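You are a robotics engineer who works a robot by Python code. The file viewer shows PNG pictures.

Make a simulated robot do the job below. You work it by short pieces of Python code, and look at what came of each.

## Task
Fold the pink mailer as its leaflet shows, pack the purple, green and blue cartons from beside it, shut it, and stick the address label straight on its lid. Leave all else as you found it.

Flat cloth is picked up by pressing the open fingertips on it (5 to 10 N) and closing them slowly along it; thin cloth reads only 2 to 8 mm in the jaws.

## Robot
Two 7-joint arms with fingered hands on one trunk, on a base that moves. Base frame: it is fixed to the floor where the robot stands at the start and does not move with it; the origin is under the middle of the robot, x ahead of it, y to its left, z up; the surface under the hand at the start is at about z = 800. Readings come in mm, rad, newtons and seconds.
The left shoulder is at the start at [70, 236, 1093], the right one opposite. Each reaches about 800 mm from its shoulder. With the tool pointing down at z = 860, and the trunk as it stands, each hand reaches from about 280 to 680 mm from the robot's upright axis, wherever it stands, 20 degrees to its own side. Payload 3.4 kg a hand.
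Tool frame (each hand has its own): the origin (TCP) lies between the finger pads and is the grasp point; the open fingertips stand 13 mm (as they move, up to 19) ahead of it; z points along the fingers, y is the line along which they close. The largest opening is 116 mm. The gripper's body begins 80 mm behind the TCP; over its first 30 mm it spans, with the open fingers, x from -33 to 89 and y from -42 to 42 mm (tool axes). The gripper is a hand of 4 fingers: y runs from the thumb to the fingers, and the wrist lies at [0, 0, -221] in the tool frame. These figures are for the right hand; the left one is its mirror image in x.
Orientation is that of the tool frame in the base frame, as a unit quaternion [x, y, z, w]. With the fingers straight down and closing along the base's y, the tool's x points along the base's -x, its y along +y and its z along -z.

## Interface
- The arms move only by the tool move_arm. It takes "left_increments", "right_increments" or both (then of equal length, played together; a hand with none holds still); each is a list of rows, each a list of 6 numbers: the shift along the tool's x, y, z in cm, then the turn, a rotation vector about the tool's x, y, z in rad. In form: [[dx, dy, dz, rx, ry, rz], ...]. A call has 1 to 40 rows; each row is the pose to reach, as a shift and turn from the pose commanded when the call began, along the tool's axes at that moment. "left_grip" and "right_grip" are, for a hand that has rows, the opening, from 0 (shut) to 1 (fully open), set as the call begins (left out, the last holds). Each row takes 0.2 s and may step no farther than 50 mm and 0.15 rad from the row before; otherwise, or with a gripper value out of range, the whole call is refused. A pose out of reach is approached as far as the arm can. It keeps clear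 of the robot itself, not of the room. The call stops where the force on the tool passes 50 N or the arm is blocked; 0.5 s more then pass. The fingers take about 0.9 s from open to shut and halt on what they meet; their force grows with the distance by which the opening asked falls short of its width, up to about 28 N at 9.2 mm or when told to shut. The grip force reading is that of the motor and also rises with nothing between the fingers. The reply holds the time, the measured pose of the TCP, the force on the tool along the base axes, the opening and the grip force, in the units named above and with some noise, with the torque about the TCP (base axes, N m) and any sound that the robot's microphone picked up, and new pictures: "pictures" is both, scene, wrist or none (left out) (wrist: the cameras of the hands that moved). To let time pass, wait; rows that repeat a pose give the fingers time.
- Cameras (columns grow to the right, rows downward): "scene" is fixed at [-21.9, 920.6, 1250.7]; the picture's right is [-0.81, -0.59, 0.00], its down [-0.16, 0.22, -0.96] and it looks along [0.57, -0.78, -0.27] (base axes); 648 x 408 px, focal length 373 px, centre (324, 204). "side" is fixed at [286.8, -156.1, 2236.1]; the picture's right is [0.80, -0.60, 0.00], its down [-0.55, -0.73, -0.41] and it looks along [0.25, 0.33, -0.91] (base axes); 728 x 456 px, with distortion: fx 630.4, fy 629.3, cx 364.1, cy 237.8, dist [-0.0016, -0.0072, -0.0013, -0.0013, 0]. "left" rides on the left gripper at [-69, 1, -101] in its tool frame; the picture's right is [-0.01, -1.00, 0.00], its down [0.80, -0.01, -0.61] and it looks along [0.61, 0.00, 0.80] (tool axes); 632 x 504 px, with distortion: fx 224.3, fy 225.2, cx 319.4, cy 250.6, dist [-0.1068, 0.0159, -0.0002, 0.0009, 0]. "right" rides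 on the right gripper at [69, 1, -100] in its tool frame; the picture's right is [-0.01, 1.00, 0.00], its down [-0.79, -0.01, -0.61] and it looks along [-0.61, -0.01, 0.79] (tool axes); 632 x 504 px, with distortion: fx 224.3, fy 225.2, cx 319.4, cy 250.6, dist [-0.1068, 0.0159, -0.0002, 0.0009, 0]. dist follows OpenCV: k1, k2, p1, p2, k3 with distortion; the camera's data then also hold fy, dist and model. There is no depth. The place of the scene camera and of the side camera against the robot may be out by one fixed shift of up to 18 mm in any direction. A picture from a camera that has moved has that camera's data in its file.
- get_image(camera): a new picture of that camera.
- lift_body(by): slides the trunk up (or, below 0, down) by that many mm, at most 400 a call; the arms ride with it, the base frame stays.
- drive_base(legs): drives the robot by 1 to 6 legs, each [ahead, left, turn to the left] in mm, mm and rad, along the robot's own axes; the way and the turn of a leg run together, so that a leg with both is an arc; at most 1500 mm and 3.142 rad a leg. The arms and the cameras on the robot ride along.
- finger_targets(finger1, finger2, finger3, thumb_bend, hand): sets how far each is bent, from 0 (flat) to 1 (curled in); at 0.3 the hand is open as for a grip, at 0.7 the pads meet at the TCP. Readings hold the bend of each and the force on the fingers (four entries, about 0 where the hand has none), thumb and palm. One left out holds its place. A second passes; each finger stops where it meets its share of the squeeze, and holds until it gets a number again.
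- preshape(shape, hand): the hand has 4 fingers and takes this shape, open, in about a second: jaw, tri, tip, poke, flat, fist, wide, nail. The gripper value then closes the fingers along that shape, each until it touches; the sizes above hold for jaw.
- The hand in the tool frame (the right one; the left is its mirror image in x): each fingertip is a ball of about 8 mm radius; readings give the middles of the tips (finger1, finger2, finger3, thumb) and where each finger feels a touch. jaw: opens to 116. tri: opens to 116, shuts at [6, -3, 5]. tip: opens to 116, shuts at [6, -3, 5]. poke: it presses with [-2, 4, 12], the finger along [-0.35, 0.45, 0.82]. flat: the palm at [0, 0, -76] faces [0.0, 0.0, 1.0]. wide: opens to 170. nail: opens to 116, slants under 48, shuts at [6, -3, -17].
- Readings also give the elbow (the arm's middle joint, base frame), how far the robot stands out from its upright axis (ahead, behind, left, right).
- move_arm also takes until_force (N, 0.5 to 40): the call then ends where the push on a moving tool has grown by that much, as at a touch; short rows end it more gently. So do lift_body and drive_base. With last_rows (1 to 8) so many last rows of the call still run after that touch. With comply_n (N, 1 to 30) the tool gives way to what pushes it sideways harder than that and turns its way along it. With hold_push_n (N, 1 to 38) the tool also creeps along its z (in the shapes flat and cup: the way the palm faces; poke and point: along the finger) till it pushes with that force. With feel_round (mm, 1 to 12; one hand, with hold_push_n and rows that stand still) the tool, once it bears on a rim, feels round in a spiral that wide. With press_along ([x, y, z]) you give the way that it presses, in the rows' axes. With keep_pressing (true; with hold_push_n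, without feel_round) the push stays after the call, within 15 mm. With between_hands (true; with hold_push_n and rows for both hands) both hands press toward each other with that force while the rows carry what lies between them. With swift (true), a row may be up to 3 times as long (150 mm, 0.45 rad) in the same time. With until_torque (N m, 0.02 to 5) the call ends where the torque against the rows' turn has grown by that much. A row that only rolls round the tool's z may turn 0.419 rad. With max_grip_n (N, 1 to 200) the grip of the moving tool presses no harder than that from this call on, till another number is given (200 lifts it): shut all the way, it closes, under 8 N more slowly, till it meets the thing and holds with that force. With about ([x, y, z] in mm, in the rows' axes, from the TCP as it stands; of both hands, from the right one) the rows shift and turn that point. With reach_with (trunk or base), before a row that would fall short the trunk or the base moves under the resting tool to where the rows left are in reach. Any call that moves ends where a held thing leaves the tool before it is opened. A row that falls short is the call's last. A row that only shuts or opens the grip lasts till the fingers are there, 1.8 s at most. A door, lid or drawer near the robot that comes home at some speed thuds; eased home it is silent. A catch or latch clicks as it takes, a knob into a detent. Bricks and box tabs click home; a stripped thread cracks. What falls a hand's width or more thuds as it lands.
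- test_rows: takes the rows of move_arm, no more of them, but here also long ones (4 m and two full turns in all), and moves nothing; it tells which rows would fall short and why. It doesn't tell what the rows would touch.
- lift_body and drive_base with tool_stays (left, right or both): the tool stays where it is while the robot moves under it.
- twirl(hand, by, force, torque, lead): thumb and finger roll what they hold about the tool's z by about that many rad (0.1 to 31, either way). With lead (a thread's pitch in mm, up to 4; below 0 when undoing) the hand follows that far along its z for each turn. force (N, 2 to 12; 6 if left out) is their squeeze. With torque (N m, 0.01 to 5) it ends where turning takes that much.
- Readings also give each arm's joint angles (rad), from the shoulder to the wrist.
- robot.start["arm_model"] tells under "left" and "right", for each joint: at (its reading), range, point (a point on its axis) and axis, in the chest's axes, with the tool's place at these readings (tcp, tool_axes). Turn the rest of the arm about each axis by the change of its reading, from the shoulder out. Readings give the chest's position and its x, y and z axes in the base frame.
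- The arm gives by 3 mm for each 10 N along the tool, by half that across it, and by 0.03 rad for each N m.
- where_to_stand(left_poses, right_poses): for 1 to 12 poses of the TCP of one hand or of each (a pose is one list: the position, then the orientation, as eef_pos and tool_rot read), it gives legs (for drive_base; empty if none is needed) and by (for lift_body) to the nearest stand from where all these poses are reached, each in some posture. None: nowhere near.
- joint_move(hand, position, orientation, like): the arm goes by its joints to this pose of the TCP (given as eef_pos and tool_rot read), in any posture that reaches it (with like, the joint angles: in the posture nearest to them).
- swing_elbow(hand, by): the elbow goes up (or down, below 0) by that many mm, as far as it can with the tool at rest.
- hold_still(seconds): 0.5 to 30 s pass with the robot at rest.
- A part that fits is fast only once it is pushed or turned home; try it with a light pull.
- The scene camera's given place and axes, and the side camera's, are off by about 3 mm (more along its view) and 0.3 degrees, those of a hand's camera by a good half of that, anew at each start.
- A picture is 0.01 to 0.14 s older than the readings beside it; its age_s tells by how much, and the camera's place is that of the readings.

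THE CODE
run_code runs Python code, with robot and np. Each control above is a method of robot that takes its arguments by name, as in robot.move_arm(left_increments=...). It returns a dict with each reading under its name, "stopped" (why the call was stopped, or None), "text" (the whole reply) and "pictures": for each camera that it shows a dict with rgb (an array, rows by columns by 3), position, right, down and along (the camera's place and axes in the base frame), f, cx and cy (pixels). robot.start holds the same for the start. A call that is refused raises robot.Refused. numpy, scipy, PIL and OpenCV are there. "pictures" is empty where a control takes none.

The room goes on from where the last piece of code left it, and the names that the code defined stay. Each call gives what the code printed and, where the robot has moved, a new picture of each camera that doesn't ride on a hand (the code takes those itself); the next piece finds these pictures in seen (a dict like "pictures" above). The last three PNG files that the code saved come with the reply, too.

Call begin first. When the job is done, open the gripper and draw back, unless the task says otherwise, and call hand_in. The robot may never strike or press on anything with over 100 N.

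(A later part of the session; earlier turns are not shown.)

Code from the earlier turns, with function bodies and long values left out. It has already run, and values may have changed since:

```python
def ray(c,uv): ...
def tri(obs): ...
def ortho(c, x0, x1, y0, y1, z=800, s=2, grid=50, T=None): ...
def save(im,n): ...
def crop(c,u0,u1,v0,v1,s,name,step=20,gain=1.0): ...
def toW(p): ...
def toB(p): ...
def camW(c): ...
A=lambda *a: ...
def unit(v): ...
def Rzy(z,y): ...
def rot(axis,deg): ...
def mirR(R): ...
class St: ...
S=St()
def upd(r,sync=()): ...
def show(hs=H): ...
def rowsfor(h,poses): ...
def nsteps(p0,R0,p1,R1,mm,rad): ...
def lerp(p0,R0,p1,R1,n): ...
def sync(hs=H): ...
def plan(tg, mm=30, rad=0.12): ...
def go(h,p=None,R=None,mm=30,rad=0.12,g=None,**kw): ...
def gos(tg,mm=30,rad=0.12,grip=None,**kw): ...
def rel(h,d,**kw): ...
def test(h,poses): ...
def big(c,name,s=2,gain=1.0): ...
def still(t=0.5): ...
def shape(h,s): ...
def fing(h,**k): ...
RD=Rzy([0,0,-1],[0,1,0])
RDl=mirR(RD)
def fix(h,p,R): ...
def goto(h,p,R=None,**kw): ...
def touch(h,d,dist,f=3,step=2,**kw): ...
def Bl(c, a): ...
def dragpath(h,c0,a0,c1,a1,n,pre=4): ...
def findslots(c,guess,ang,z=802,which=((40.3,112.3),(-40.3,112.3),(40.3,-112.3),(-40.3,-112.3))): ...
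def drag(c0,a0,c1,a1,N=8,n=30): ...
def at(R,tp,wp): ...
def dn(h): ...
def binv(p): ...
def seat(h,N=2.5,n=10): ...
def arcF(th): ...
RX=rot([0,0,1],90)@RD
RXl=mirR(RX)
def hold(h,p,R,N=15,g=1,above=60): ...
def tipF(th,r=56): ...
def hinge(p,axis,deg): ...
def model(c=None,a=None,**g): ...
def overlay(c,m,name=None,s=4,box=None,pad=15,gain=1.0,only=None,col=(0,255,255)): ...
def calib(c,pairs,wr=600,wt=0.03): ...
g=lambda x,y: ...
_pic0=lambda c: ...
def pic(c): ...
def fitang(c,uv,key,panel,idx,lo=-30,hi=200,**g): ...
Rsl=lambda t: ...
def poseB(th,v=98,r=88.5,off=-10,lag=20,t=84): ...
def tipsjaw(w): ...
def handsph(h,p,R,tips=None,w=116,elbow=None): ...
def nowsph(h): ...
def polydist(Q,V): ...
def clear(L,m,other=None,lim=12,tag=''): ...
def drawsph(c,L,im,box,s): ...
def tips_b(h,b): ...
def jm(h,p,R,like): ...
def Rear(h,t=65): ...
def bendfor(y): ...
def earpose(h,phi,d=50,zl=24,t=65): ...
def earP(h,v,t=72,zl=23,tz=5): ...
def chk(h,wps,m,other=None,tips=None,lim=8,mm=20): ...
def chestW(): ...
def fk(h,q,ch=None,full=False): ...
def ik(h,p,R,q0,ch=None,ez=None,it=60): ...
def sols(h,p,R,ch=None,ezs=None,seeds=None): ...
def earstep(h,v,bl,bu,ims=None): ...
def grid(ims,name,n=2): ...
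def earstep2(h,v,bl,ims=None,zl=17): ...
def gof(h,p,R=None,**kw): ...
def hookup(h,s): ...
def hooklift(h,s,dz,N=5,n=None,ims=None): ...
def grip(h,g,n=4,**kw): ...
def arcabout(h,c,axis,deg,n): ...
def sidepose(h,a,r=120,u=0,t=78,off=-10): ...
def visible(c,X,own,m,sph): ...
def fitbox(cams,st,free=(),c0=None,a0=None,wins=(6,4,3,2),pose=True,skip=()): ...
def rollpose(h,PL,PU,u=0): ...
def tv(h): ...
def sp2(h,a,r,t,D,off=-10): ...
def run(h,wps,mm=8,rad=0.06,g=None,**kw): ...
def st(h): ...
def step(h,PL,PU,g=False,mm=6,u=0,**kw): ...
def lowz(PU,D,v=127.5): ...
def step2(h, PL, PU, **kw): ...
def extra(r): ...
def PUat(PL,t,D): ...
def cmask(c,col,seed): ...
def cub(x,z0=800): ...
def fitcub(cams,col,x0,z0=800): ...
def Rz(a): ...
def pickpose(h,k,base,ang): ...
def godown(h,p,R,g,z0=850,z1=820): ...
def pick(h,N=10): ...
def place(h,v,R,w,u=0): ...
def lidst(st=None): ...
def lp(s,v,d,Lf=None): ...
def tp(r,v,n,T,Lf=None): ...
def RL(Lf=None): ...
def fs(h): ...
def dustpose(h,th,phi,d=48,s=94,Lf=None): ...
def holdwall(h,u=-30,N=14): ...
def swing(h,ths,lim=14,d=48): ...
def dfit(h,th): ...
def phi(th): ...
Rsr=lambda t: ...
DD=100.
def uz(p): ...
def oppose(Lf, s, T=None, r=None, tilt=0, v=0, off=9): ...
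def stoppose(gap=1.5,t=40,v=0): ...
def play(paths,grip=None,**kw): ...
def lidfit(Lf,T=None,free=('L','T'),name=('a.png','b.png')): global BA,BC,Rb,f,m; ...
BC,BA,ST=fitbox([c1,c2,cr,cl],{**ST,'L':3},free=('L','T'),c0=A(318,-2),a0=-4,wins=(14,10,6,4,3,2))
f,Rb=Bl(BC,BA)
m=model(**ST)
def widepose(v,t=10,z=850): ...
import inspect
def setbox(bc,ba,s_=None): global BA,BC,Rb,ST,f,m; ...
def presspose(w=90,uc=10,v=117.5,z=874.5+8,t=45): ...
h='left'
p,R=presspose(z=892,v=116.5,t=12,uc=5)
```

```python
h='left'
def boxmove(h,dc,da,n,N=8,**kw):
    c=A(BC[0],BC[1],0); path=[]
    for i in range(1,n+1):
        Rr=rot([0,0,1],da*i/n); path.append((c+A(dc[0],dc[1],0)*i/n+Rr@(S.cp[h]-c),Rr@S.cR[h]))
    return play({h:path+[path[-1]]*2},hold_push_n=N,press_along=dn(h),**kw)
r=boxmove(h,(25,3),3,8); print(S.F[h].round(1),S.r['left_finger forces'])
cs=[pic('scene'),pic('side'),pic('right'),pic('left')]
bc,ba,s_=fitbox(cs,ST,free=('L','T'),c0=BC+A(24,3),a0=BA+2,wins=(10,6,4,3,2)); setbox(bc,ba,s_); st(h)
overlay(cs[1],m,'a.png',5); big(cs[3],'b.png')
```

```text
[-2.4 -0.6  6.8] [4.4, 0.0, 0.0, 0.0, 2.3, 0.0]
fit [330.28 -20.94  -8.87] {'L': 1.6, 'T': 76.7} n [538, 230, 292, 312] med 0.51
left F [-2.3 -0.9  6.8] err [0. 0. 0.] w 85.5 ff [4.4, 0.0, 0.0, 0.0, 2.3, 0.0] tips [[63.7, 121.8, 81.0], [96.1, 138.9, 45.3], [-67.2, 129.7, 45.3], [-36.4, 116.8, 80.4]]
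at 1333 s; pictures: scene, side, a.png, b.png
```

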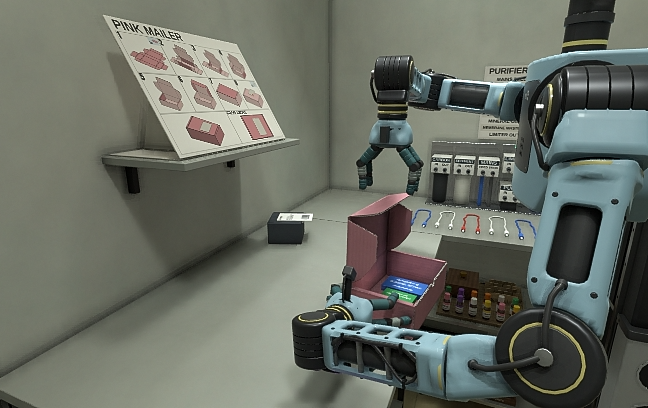

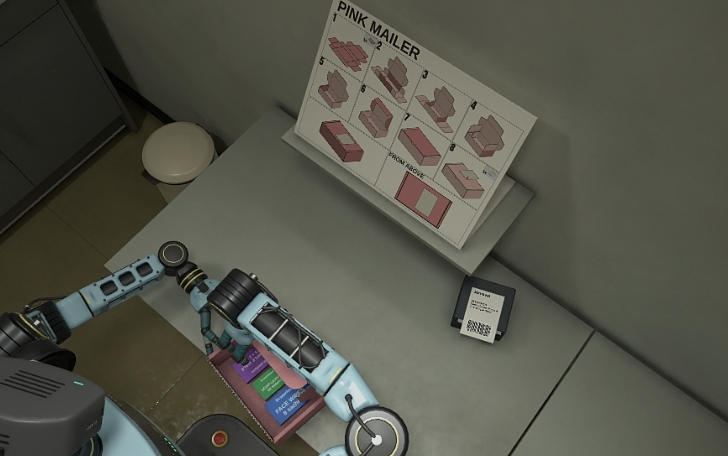

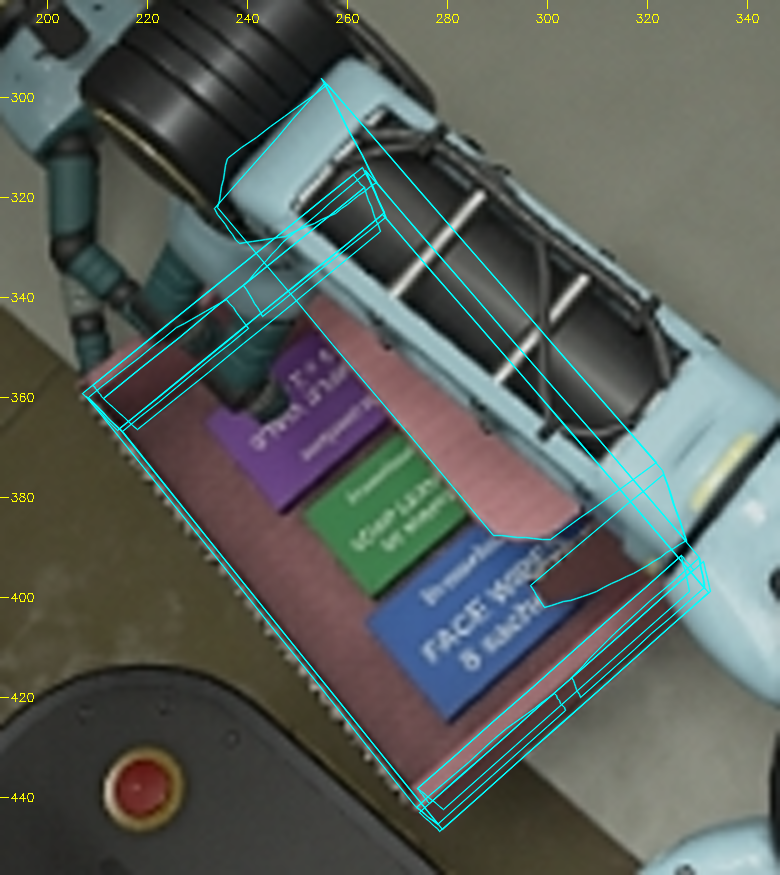

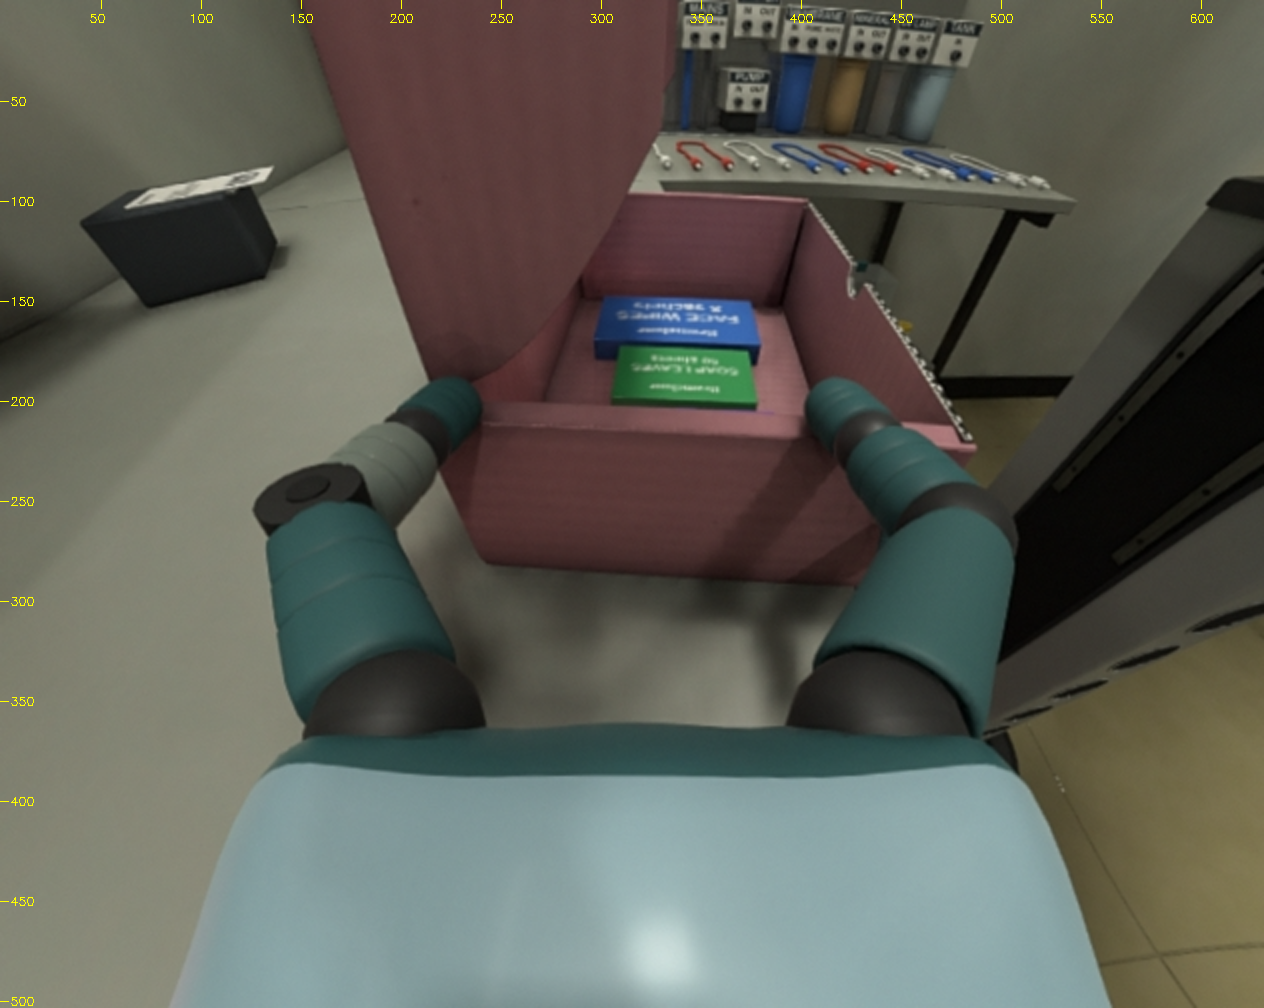

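```python
h='left'
sync(h); rel(h,A(0,6,10),mm=4); rel(h,A(0,30,20),mm=12)
shape(h,'jaw'); grip(h,40/116,3)
print(RD,RDl,RX,RXl,sep='\n'); print(S.r['left_joint angles'], chestW())
for t in (90,70,55):
    R=stoppose(t=t)[1]
    for v in (0,40):
        p=f(-76.3,v,850)
        print(t,v); sols(h,p,R,seeds=[S.r['left_joint angles']])
```

```text
STOPPED: stopped in row 3 (left hand): the held thing left the tool; the commanded pose is now the measured one
[[-1.  0.  0.]
 [ 0.  1.  0.]
 [ 0.  0. -1.]]
[[ 1.  0.  0.]
 [ 0. -1.  0.]
 [ 0.  0. -1.]]
[[-0. -1.  0.]
 [-1.  0.  0.]
 [ 0.  0. -1.]]
[[ 0. -1.  0.]
 [-1. -0.  0.]
 [ 0.  0. -1.]]
[-0.042, 0.613, -0.218, 1.557, 1.972, -1.454, -0.157] (array([   2.76,    0.78, 1241.4 ]), array([[ 1.,  0.,  0.],
       [-0.,  1.,  0.],
       [-0., -0.,  1.]]))
90 0
 ez 1021 [ 0.59  0.3  -1.38  2.04  0.66 -1.81  1.37] elb [ 225.  290. 1021.] margin 0.20
 ez 1091 [ 0.99  0.31 -1.7   2.04  0.94 -1.56  1.62] elb [ 293.  293. 1091.] margin 0.45
 ez 1161 [ 1.31  0.23 -1.95  2.04  1.13 -1.31  1.77] elb [ 330.  272. 1161.] margin 0.47
 ez 1231 [ 1.59  0.08 -2.16  2.04  1.3  -1.04  1.87] elb [ 344.  235. 1231.] margin 0.40
 ez 1301 [ 1.87 -0.14 -2.34  2.04  1.48 -0.72  1.95] elb [ 331.  176. 1301.] margin 0.23
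90 40
 ez 1021 [ 0.53  0.44 -1.3   2.14  0.64 -1.81  1.29] elb [ 207.  326. 1021.] margin 0.20
 ez 1091 [ 0.95  0.47 -1.67  2.14  0.91 -1.56  1.55] elb [ 278.  334. 1091.] margin 0.37
 ez 1161 [ 1.3   0.39 -1.96  2.14  1.08 -1.31  1.71] elb [ 320.  316. 1161.] margin 0.37
 ez 1231 [ 1.59  0.24 -2.19  2.14  1.23 -1.05  1.83] elb [ 341.  277. 1231.] margin 0.37
 ez 1301 [ 1.87  0.   -2.39  2.14  1.37 -0.73  1.95] elb [ 337.  216. 1301.] margin 0.18
70 0
 ez 1021 [ 0.43  0.55 -1.21  2.18  0.73 -1.44  1.19] elb [ 182.  356. 1021.] margin 0.33
 ez 1091 [ 0.9   0.61 -1.65  2.18  0.9  -1.18  1.45] elb [ 258.  369. 1091.] margin 0.33
 ez 1161 [ 1.29  0.53 -2.    2.18  0.99 -0.92  1.66] elb [ 307.  350. 1161.] margin 0.33
 ez 1231 [ 1.6   0.34 -2.27  2.18  1.03 -0.66  1.88] elb [ 335.  307. 1231.] margin 0.29
 ez 1301 [ 1.87  0.06 -2.49  2.18  0.89 -0.37  2.29] elb [ 338.  235. 1301.] margin 0.07
70 40
 ez 1021 [ 0.27  0.65 -1.03  2.24  0.75 -1.47  1.05] elb [ 147.  381. 1021.] margin 0.27
 ez 1091 [ 0.8   0.77 -1.54  2.24  0.91 -1.19  1.31] elb [ 226.  405. 1091.] margin 0.27
 ez 1161 [ 1.26  0.7  -1.98  2.24  1.   -0.93  1.52] elb [ 281.  392. 1161.] margin 0.27
 ez 1231 [ 1.61  0.52 -2.31  2.24  1.02 -0.66  1.75] elb [ 319.  352. 1231.] margin 0.26
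 ez 1301 [ 1.88  0.22 -2.56  2.24  0.86 -0.36  2.19] elb [ 335.  278. 1301.] margin 0.01
55 0
 ez 1021 [ 0.22  0.67 -1.01  2.19  0.88 -1.18  0.93] elb [ 134.  387. 1021.] margin 0.32
 ez 1091 [ 0.78  0.79 -1.58  2.19  0.99 -0.86  1.21] elb [ 220.  410. 1091.] margin 0.32
 ez 1161 [ 1.27  0.7  -2.07  2.19  0.99 -0.57  1.49] elb [ 281.  392. 1161.] margin 0.32
 ez 1231 [ 1.61  0.47 -2.42  2.19  0.73 -0.31  2.01] elb [ 323.  341. 1231.] margin 0.15
55 40
 ez 1021 [ 0.02  0.71 -0.77  2.22  0.94 -1.25  0.76] elb [  96.  398. 1021.] margin 0.29
 ez 1091 [ 0.6   0.93 -1.38  2.22  1.07 -0.9   1.01] elb [ 180.  437. 1091.] margin 0.29
 ez 1161 [ 1.21  0.88 -2.01  2.22  1.11 -0.59  1.25] elb [ 247.  430. 1161.] margin 0.29
 ez 1231 [ 1.62  0.65 -2.45  2.22  0.93 -0.29  1.67] elb [ 300.  385. 1231.] margin 0.12
at 1338 s; pictures: scene, side
```

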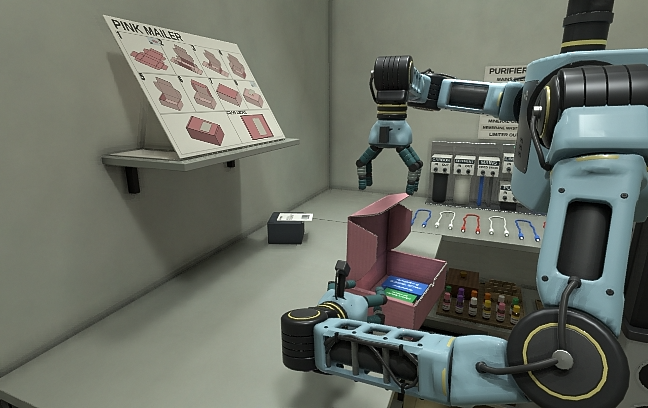

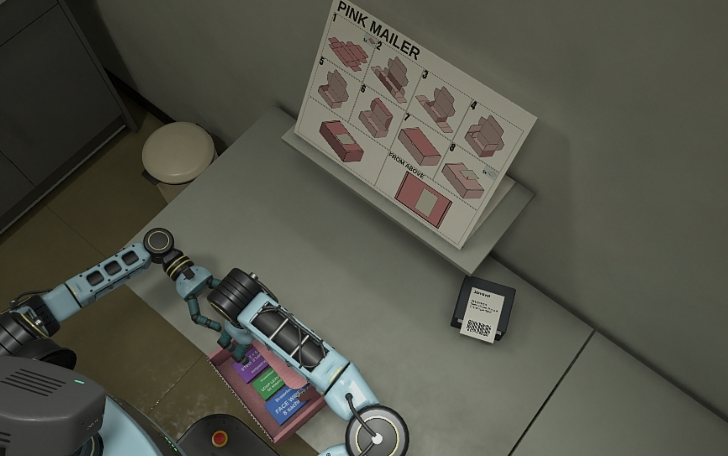

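```python
h='left'
cs=[pic('scene'),pic('side'),pic('right'),pic('left')]
bc,ba,s_=fitbox(cs,ST,free=('L','T'),wins=(5,4,3,2)); setbox(bc,ba,s_)
R=stoppose(t=55)[1]; pg=f(-76.5,35,848)
w1=(f(-76.5,150,935),stoppose(t=30)[1]); w2=(pg+A(0,0,75),R); w3=(pg+A(0,0,55),R)
tp_=[(-a,b,c) for a,b,c in tipsjaw(30)]
chk(h,[w1,w2,w3,(pg,R)],m,other=nowsph('right'),tips=tp_,lim=15)
test(h,[w1,w2,w3,(pg,R)])
gos({h:[w1,w2,w3]},mm=20,rad=0.1,grip={h:30/116}); fix(h,*w3); st(h)
cl=pic('left'); overlay(cl,m,'a.png',2,box=(0,632,0,504),only=('F','pr','pl'))
```

```text
fit [329.41 -21.63  -9.29] {'L': 1.2, 'T': 77.5} n [540, 230, 309, 300] med 0.5
chk n=15: tip3/F:14@13 tip2/F:14@12 tip1/F:14@14 tip0/F:14@14
every row is in reach
left fingertips at the last pose, as now bent (base frame): [[243.0, 208.0, 853.0], [241.0, 240.0, 833.0], [185.0, 235.0, 832.0], [187.0, 204.0, 853.0]]
left F [-0.1  0.6 -0.5] err [-0.5  0.1  1.5] w 29.2 ff [0.0, 0.0, 0.1, 0.1, 0.0, 0.1] tips [[-53.8, 17.0, 110.8], [-53.6, 48.0, 89.9], [-99.7, 47.6, 88.4], [-100.2, 16.3, 110.6]]
at 1342 s; pictures: scene, side, a.png
```

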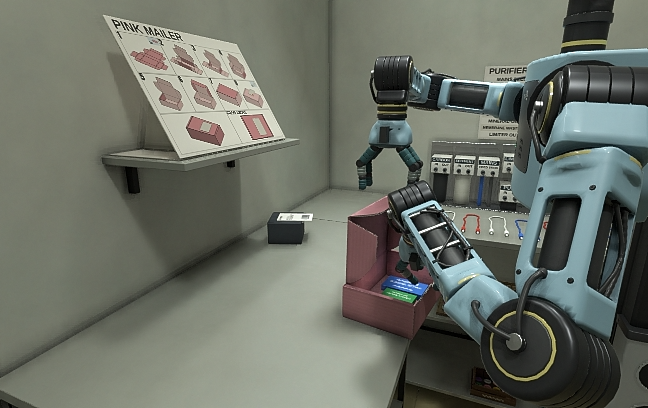

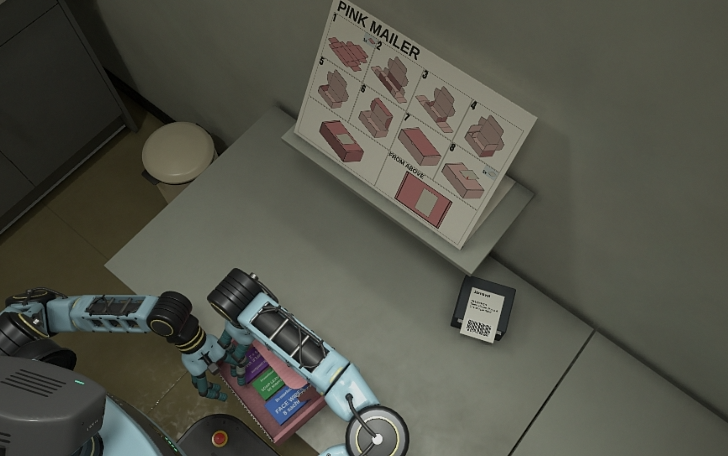

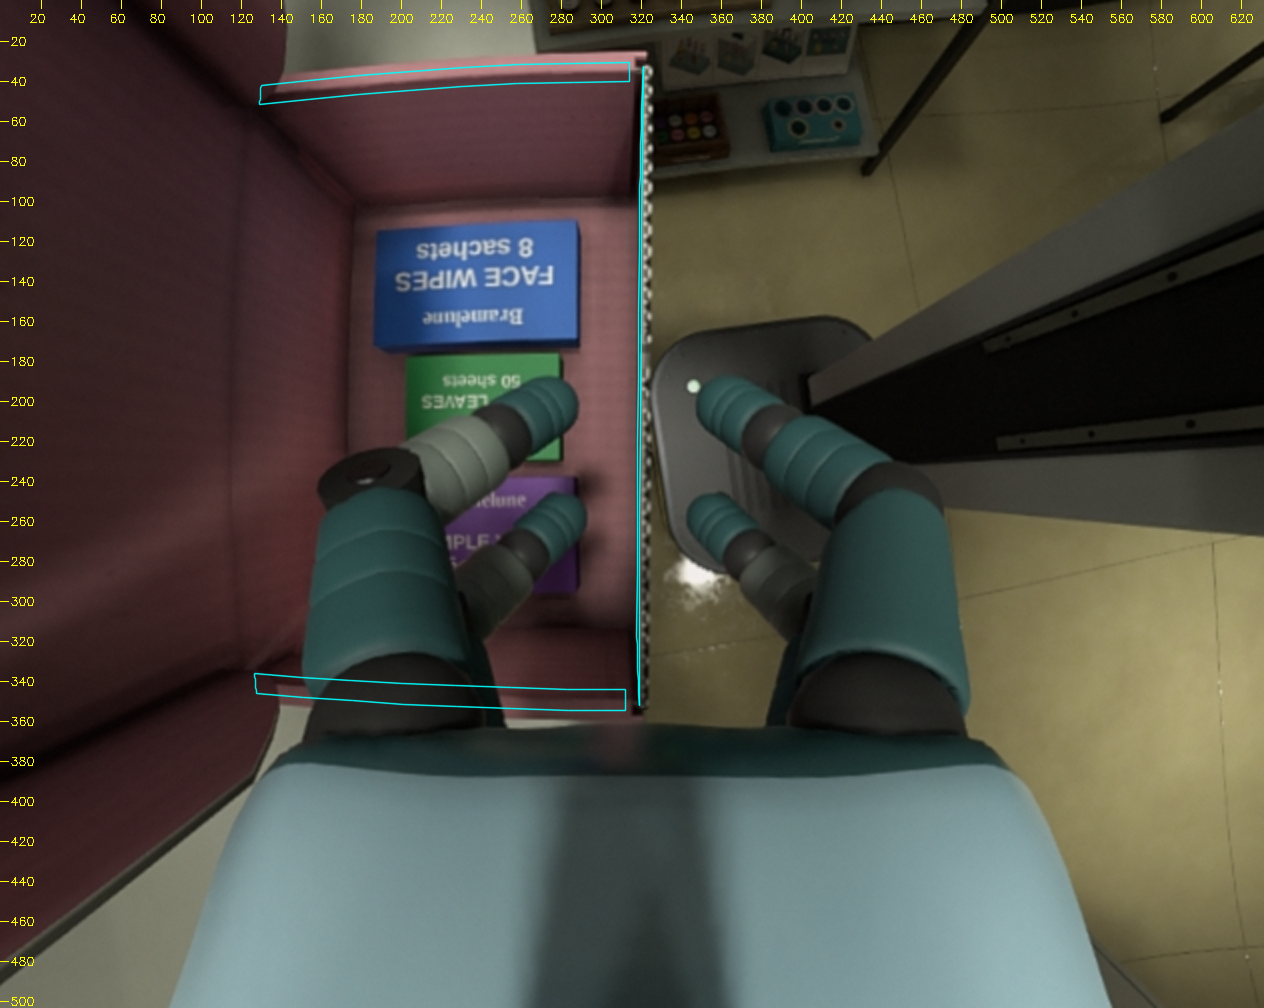

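```python
h='left'
pg=f(-78,35,848)
r=go(h,pg,R,mm=6,until_force=3); 
if not r.get('stopped'):
    fix(h,pg,R); st(h)
    grip(h,0,6,max_grip_n=15); st(h); print(S.r.get('left_touch'))
big(pic('left'),'a.png')
```

```text
left F [-0.4  0.   0.3] err [-0.3  2.3  0.2] w 29.2 ff [0.0, 0.1, 0.1, 0.0, 0.1, 0.0] tips [[-55.1, 19.2, 54.5], [-55.0, 50.2, 33.6], [-101.1, 49.8, 32.1], [-101.5, 18.5, 54.3]]
left F [-0.1 -0.2  0.3] err [-0.3  2.3  0. ] w 0.9 ff [13.3, 12.5, 13.2, 0.0, 12.7, 0.0] tips [[-70.3, 19.9, 55.1], [-69.8, 50.2, 33.1], [-83.3, 51.0, 32.6], [-83.9, 20.0, 56.0]]
[[-18.1, 2.9, 3.5], [18.4, 3.0, 4.4], [18.3, 0.1, 4.4], [-18.6, 0.6, 3.3]]
at 1347 s; pictures: scene, side, a.png
```

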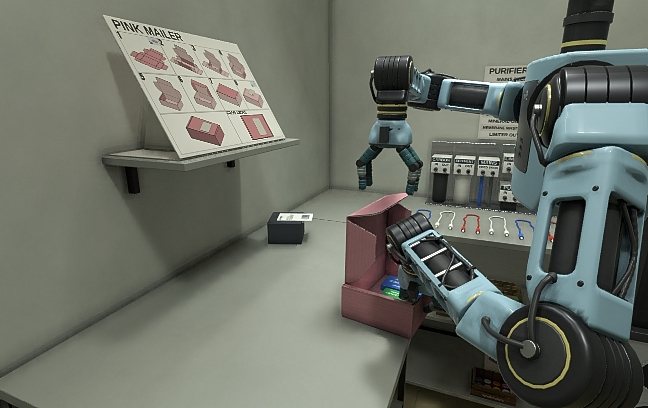

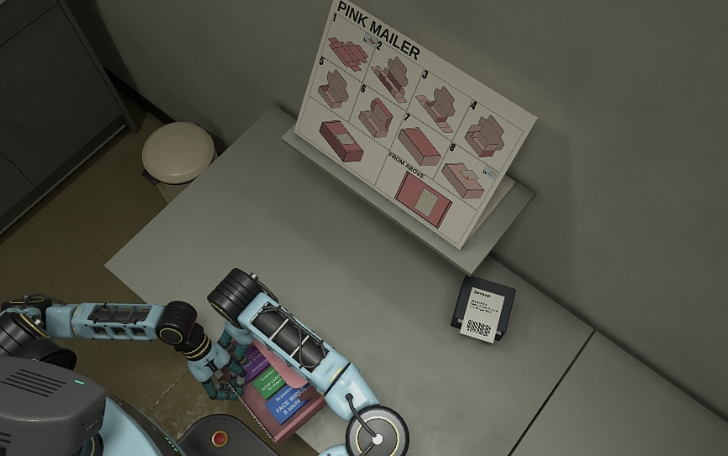

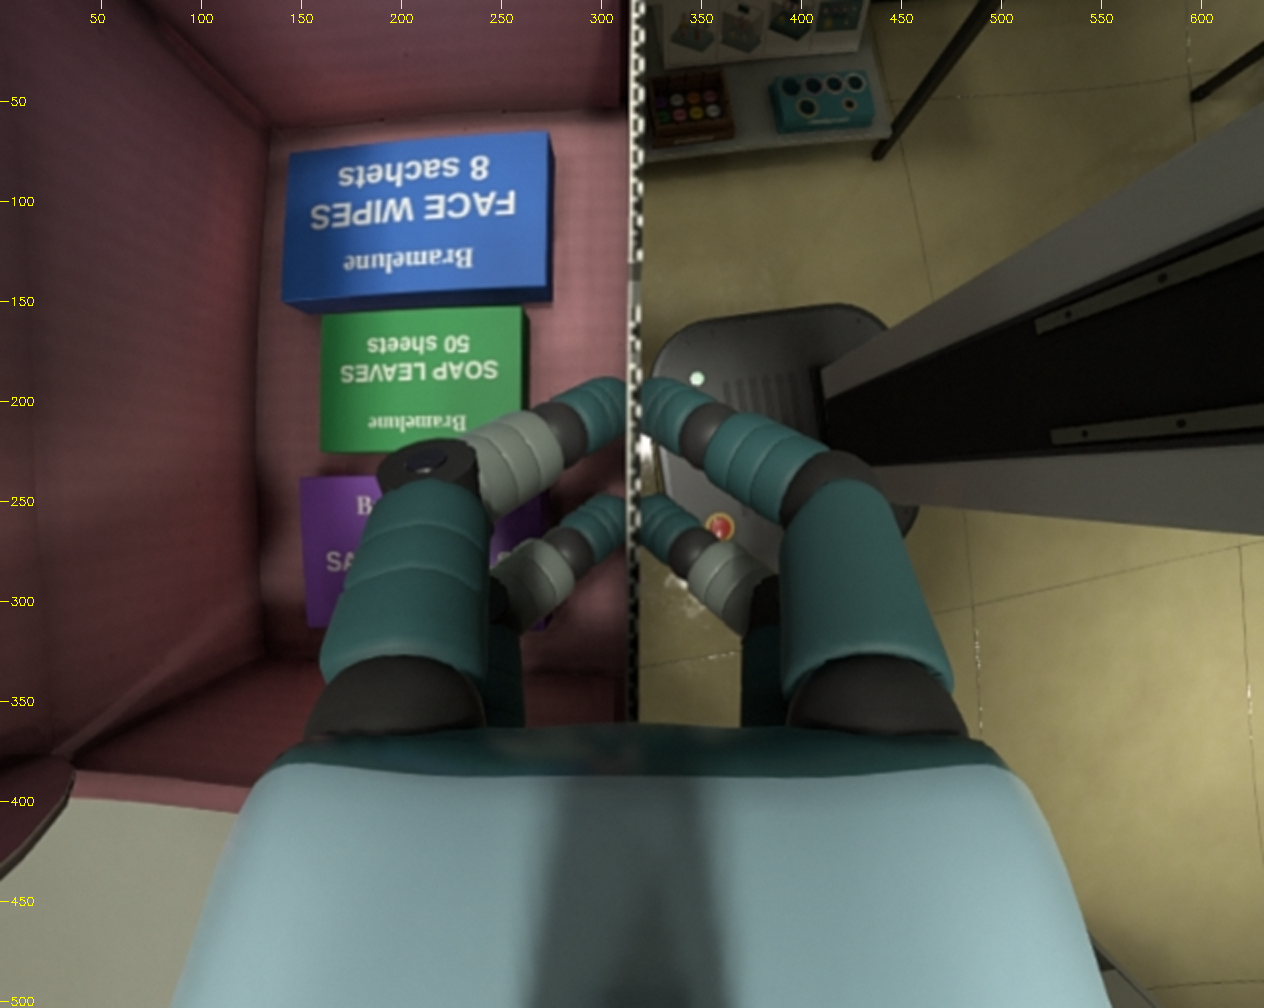

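```python
h='left'
def boxpath(h,dc,da,n):
    c=A(BC[0],BC[1],0); path=[]
    for i in range(1,n+1):
        Rr=rot([0,0,1],da*i/n); path.append((c+A(dc[0],dc[1],0)*i/n+Rr@(S.cp[h]-c),Rr@S.cR[h]))
    return path
dc=A(395,-10)-BC; da=-BA
pa=boxpath(h,dc,da,16); test(h,pa[3::4])
r=play({h:pa},until_force=6); print(S.F[h].round(1),S.r['left_torque'])
cs=[pic('scene'),pic('side'),pic('right'),pic('left')]
bc,ba,s_=fitbox(cs,ST,free=('L','T'),c0=A(395,-10),a0=0,wins=(8,6,4,3,2)); setbox(bc,ba,s_); st(h)
overlay(cs[1],m,'a.png',5); overlay(cs[0],m,'b.png',5)
```

```text
every row is in reach
left fingertips at the last pose, as now bent (base frame): [[282.0, 223.0, 855.0], [276.0, 254.0, 833.0], [262.0, 250.0, 833.0], [269.0, 221.0, 856.0]]
[-0.7  0.4  0. ] [0.01, -0.04, -0.08]
fit [396.33  -6.36  -0.83] {'L': 0.7, 'T': 77.1} n [544, 226, 335, 150] med 0.51
left F [-0.7  0.4  0. ] err [0.7 1.5 1.1] w 1.1 ff [12.9, 14.0, 13.0, 0.0, 14.3, 0.0] tips [[-70.8, 14.4, 56.2], [-70.6, 44.6, 34.2], [-84.1, 45.4, 33.7], [-85.3, 14.9, 56.8]]
at 1351 s; pictures: scene, side, a.png, b.png
```

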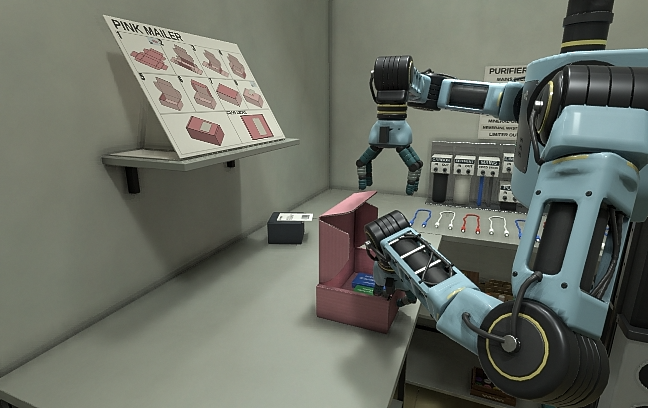

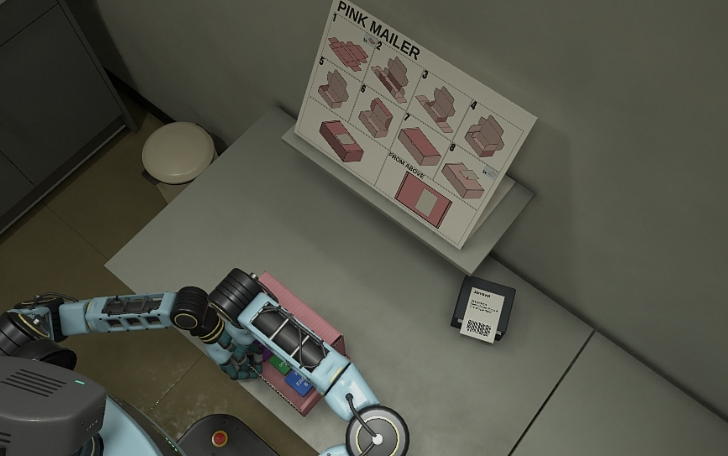

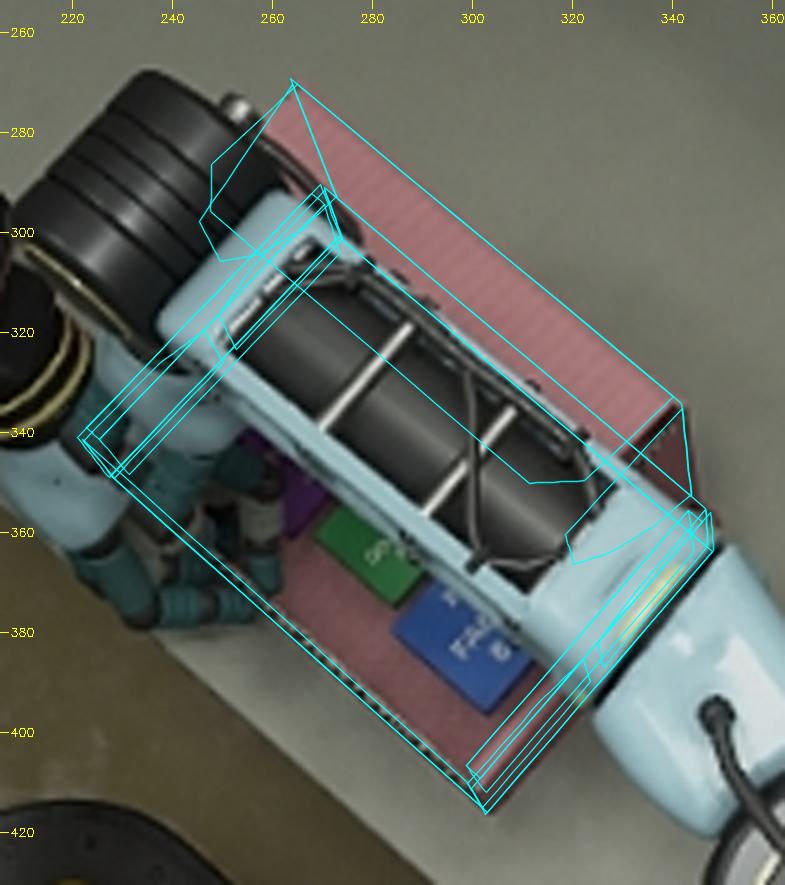

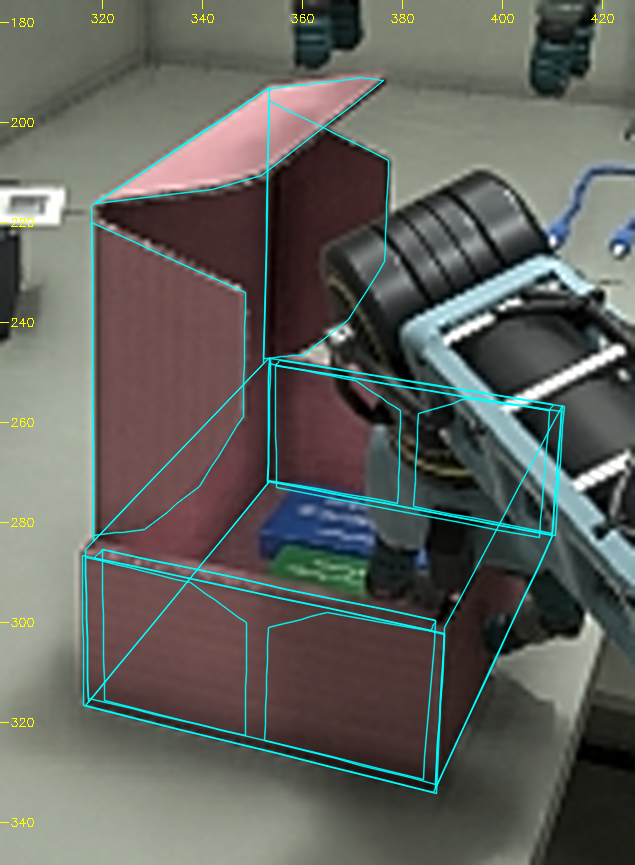

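```python
h='left'
grip(h,26/116,4,max_grip_n=200); sync(h)
run(h,[(S.cp[h]+A(0,0,60),S.cR[h])],mm=10)
R30=stoppose(t=35)[1]
p,R=presspose(z=893,v=121,t=25,uc=0)
wps=[(f(-76.5,150,935),R30),(p+A(-20,45,15),R),(p+A(0,25,5),R)]
chk(h,wps,m,other=nowsph('right'),tips=[(-a,b,c) for a,b,c in tipsjaw(30)],lim=15)
run(h,wps,mm=20,rad=0.1); grip(h,100/116,4)
cs=[pic('scene'),pic('side'),pic('right'),pic('left')]
bc,ba,s_=fitbox(cs,ST,free=('L','T'),wins=(5,4,3,2)); setbox(bc,ba,s_)
p,R=presspose(z=893,v=121,t=25,uc=0)
go(h,p,R,mm=5,until_force=2); fix(h,p,R); st(h)
cl=pic('left'); overlay(cl,m,'a.png',2,box=(0,632,0,504),only=('F','pr','pl','dl','sl'))
```

```text
chk n=13: 
fit [396.23 -10.55  -0.87] {'L': 0.7, 'T': 77.8} n [451, 237, 456, 332] med 0.64
left F [ 0.1  0.5 -0.3] err [ 0.7 -0.7  2. ] w 99.6 ff [0.0, 0.1, 0.1, 0.0, 0.0, 0.1] tips [[59.2, 120.1, 93.7], [57.5, 135.7, 60.3], [-57.7, 136.9, 60.0], [-57.5, 120.8, 93.4]]
at 1362 s; pictures: scene, side, a.png
```

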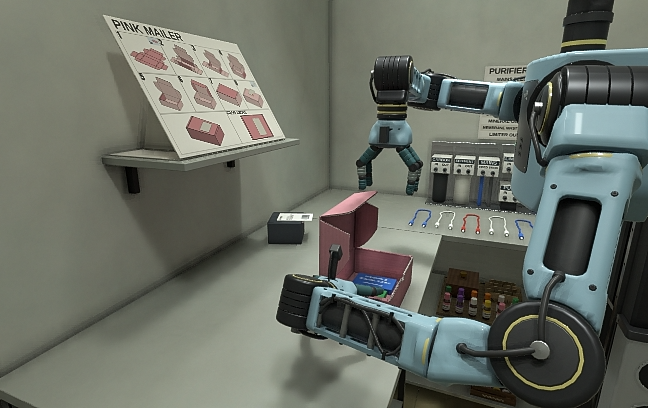

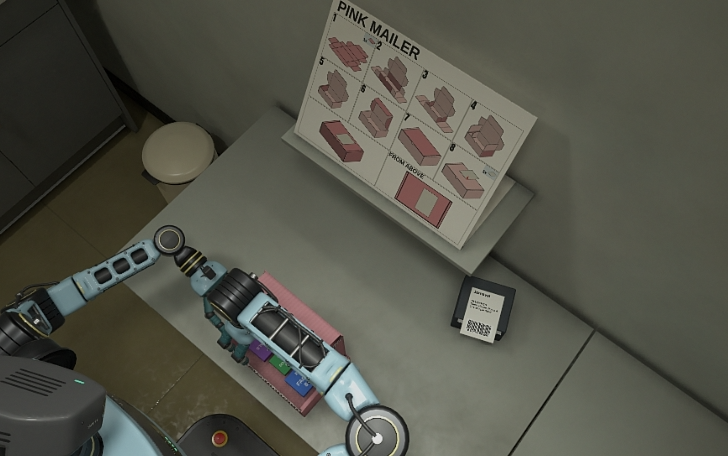

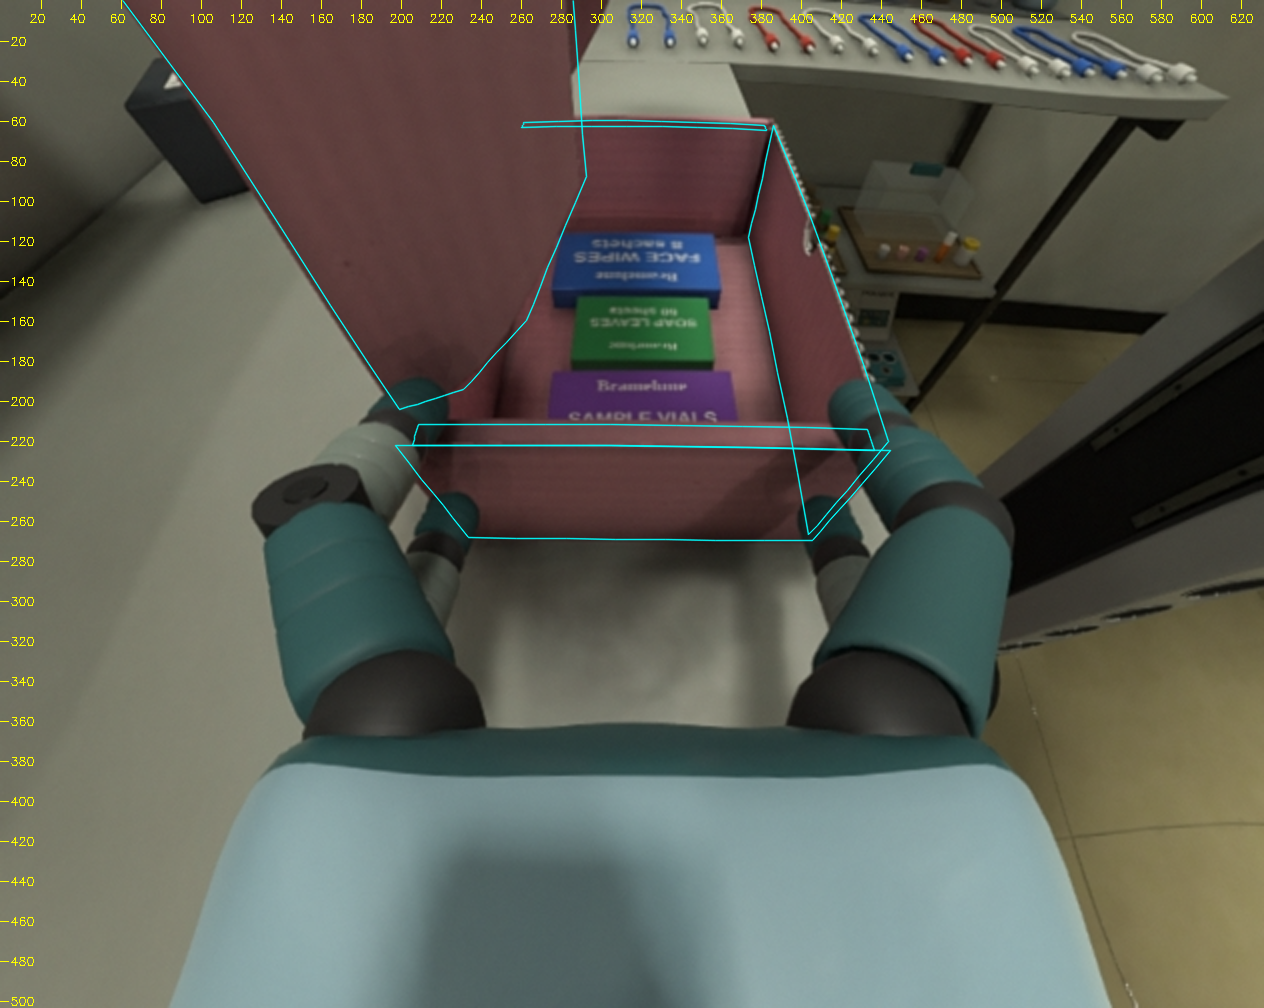

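```python
src=inspect.getsource(model).replace('189.5','191.3').replace('197.5','199.3').replace('268.5','271.5')
exec(src)
cs=[pic('scene'),pic('side'),pic('right'),pic('left')]
bc,ba,s_=fitbox(cs,ST,free=('L','T'),wins=(5,4,3,2))
for sub in ([0,1],[2],[3]): fitbox([cs[i] for i in sub],s_,c0=bc,a0=ba,wins=(4,3,2))
setbox(bc,ba,s_); st('left')
overlay(cs[3],m,'a.png',2,box=(0,632,0,504),only=('F','pr','pl','dl','sl')); overlay(cs[2],m,'b.png',2,box=(0,632,0,504))
```

```text
fit [397.17 -10.21  -1.02] {'L': 1.1, 'T': 77.5} n [437, 236, 438, 346] med 0.63
fit [396.13  -8.87  -0.55] {} n [430, 236] med 0.43
fit [397.18 -11.73  -1.2 ] {} n [437] med 0.66
fit [397.64 -10.13  -0.9 ] {} n [341] med 0.65
left F [ 0.1  0.5 -0.3] err [ 0.7 -0.7  2. ] w 99.6 ff [0.0, 0.1, 0.1, 0.0, 0.0, 0.1] tips [[58.0, 119.9, 93.7], [56.3, 135.5, 60.3], [-58.9, 136.4, 60.0], [-58.7, 120.3, 93.4]]
at 1362 s; pictures: a.png, b.png
```

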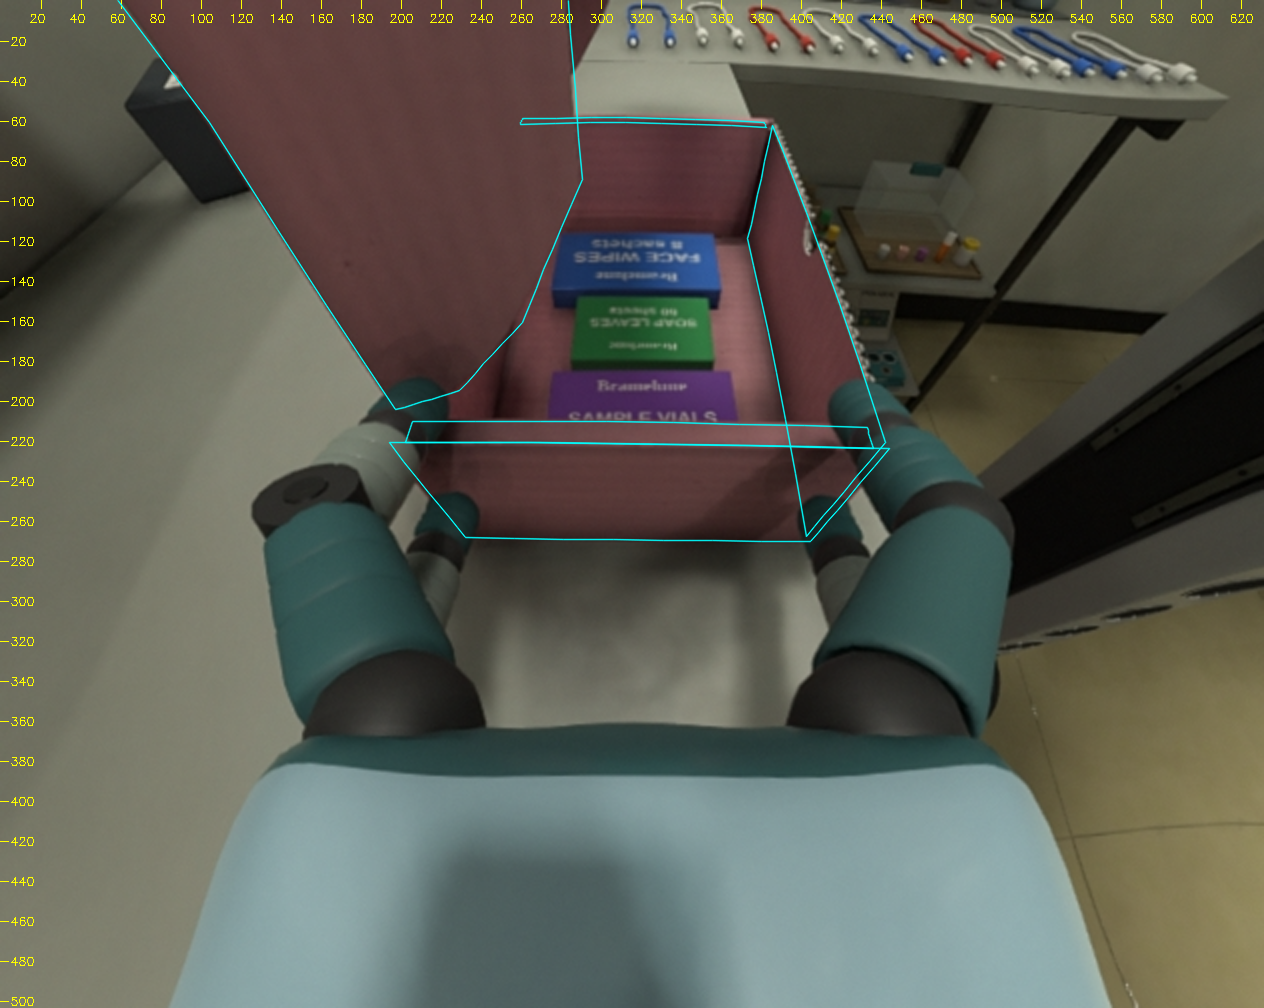

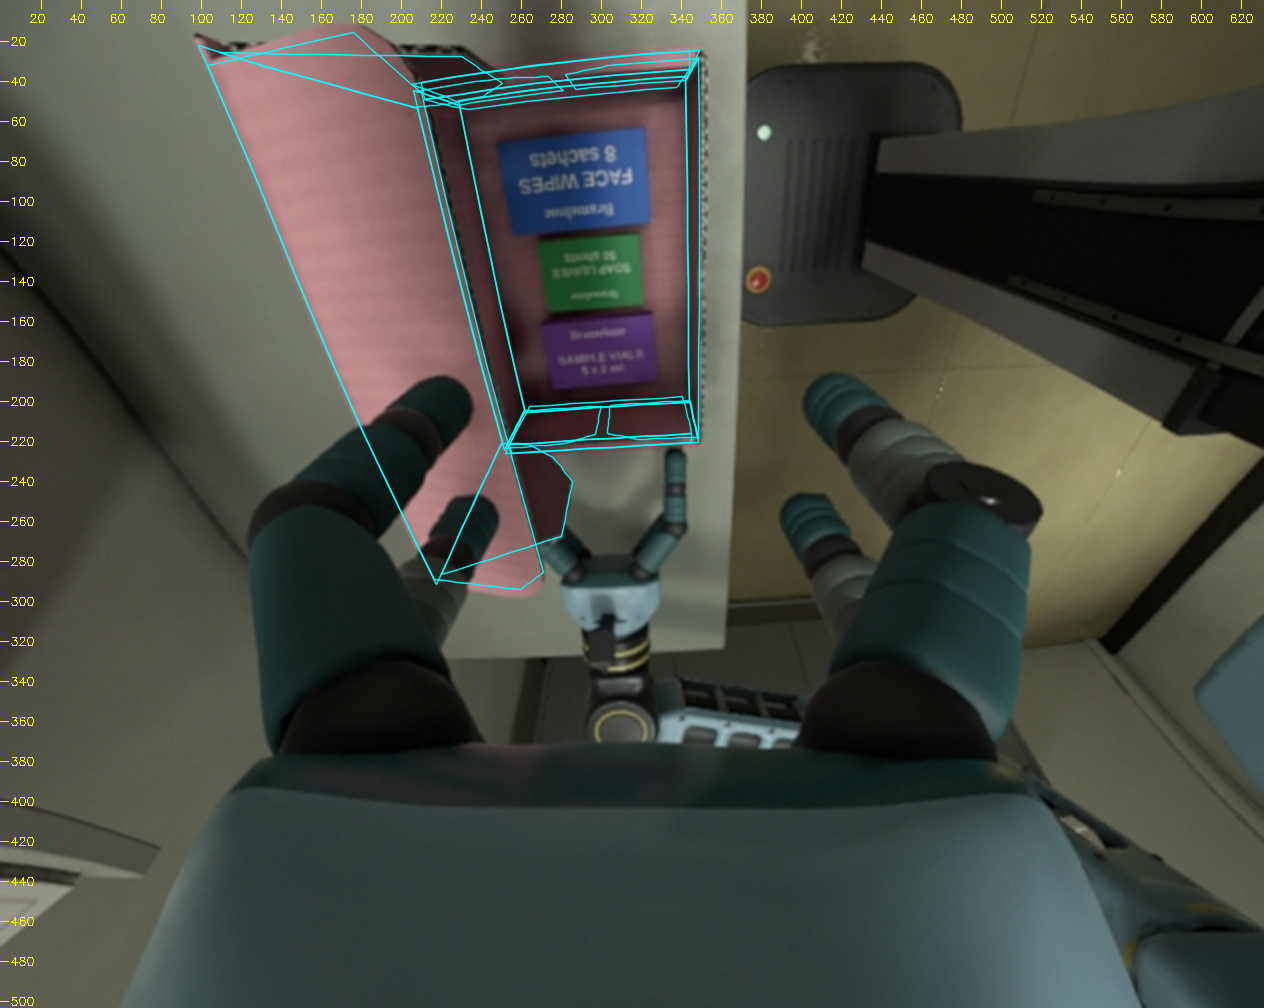

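```python
h='left'
r=touch(h,A(0,0,-1),18,f=2,step=1.5); st(h)
r=play({h:[(S.cp[h],S.cR[h])]*8},hold_push_n=16,press_along=dn(h),keep_pressing=True); st(h); print(S.r.get('left_touch'))
P1=[(-6,138),(0,137),(10,134),(25,129),(38,123),(47,110),(54,94)]
P2=[(56,77,48),(56,85,45),(56,92,42),(56,100,39),(56,108,36),(62,108,36),(69,108,35)]
W1=[oppose(*a) for a in P1]; W2=[oppose(a[0],0,a[1],a[2]) for a in P2]
for a,w in zip(P1+P2,W1+W2): print(a,binv(w[0]).round(1),round(w[2],1),round(w[3],1))
pre=(W1[0][0]+A(0,0,75),W1[0][1])
test('right',[pre]+[w[:2] for w in W1+W2]); print(DD)
big(pic('left'),'a.png')
```

```text
STOPPED: stopped in row 10 (left hand): the force on the tool changed by as much as was asked; the commanded pose now lies on the row's line, as far along as the tool got
left F [ 0.3 -0.5 -0.7] err [0. 0. 0.] w 99.4 ff [0.0, 0.0, 0.0, 0.0, 0.0, 0.0] tips [[59.0, 121.6, 82.7], [57.3, 137.2, 49.3], [-57.9, 138.1, 49.0], [-57.7, 122.1, 82.4]]
left F [ 0.8  0.4 16.5] err [0. 0. 0.] w 99.6 ff [7.2, 0.0, 0.0, 0.0, 9.6, 0.1] tips [[54.2, 122.0, 82.5], [54.4, 135.7, 48.6], [-60.8, 136.5, 47.9], [-60.7, 120.9, 81.4]]
[[-14.4, 65.1, 10.7], None, None, [-13.9, -64.3, 11.1]]
(-6, 138) [  50.8    0.  1015.1] 138 0
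(0, 137) [  36.4    0.  1015.8] 137 0
(10, 134) [  13.     0.  1012.3] 134 0
(25, 129) [-19.    0.  999.5] 129 0
(38, 123) [-41.2   0.  981.3] 123 0
(47, 110) [-46.9   0.  960.4] 110 0
(54, 94) [-43.4   0.  941.3] 94 0
(56, 77, 48) [-37.8   0.  935. ] 84.9 -1.5
(56, 85, 45) [-31.9   0.  931.5] 77.8 -2.0
(56, 92, 42) [-26.4   0.  928.9] 71.4 -3.1
(56, 100, 39) [-20.6   0.  926.4] 64.6 -4.7
(56, 108, 36) [-15.1   0.  924.6] 58.4 -6.6
(62, 108, 36) [-19.9   0.  914.7] 58.4 -0.6
(69, 108, 35) [-24.   0. 903.] 58.2 5.8
every row is in reach
right fingertips at the last pose, as now bent (base frame): [[291.0, 189.0, 893.0], [283.0, 226.0, 894.0], [380.0, 248.0, 905.0], [388.0, 210.0, 905.0]]
100.0
at 1366 s; pictures: scene, side, a.png
```

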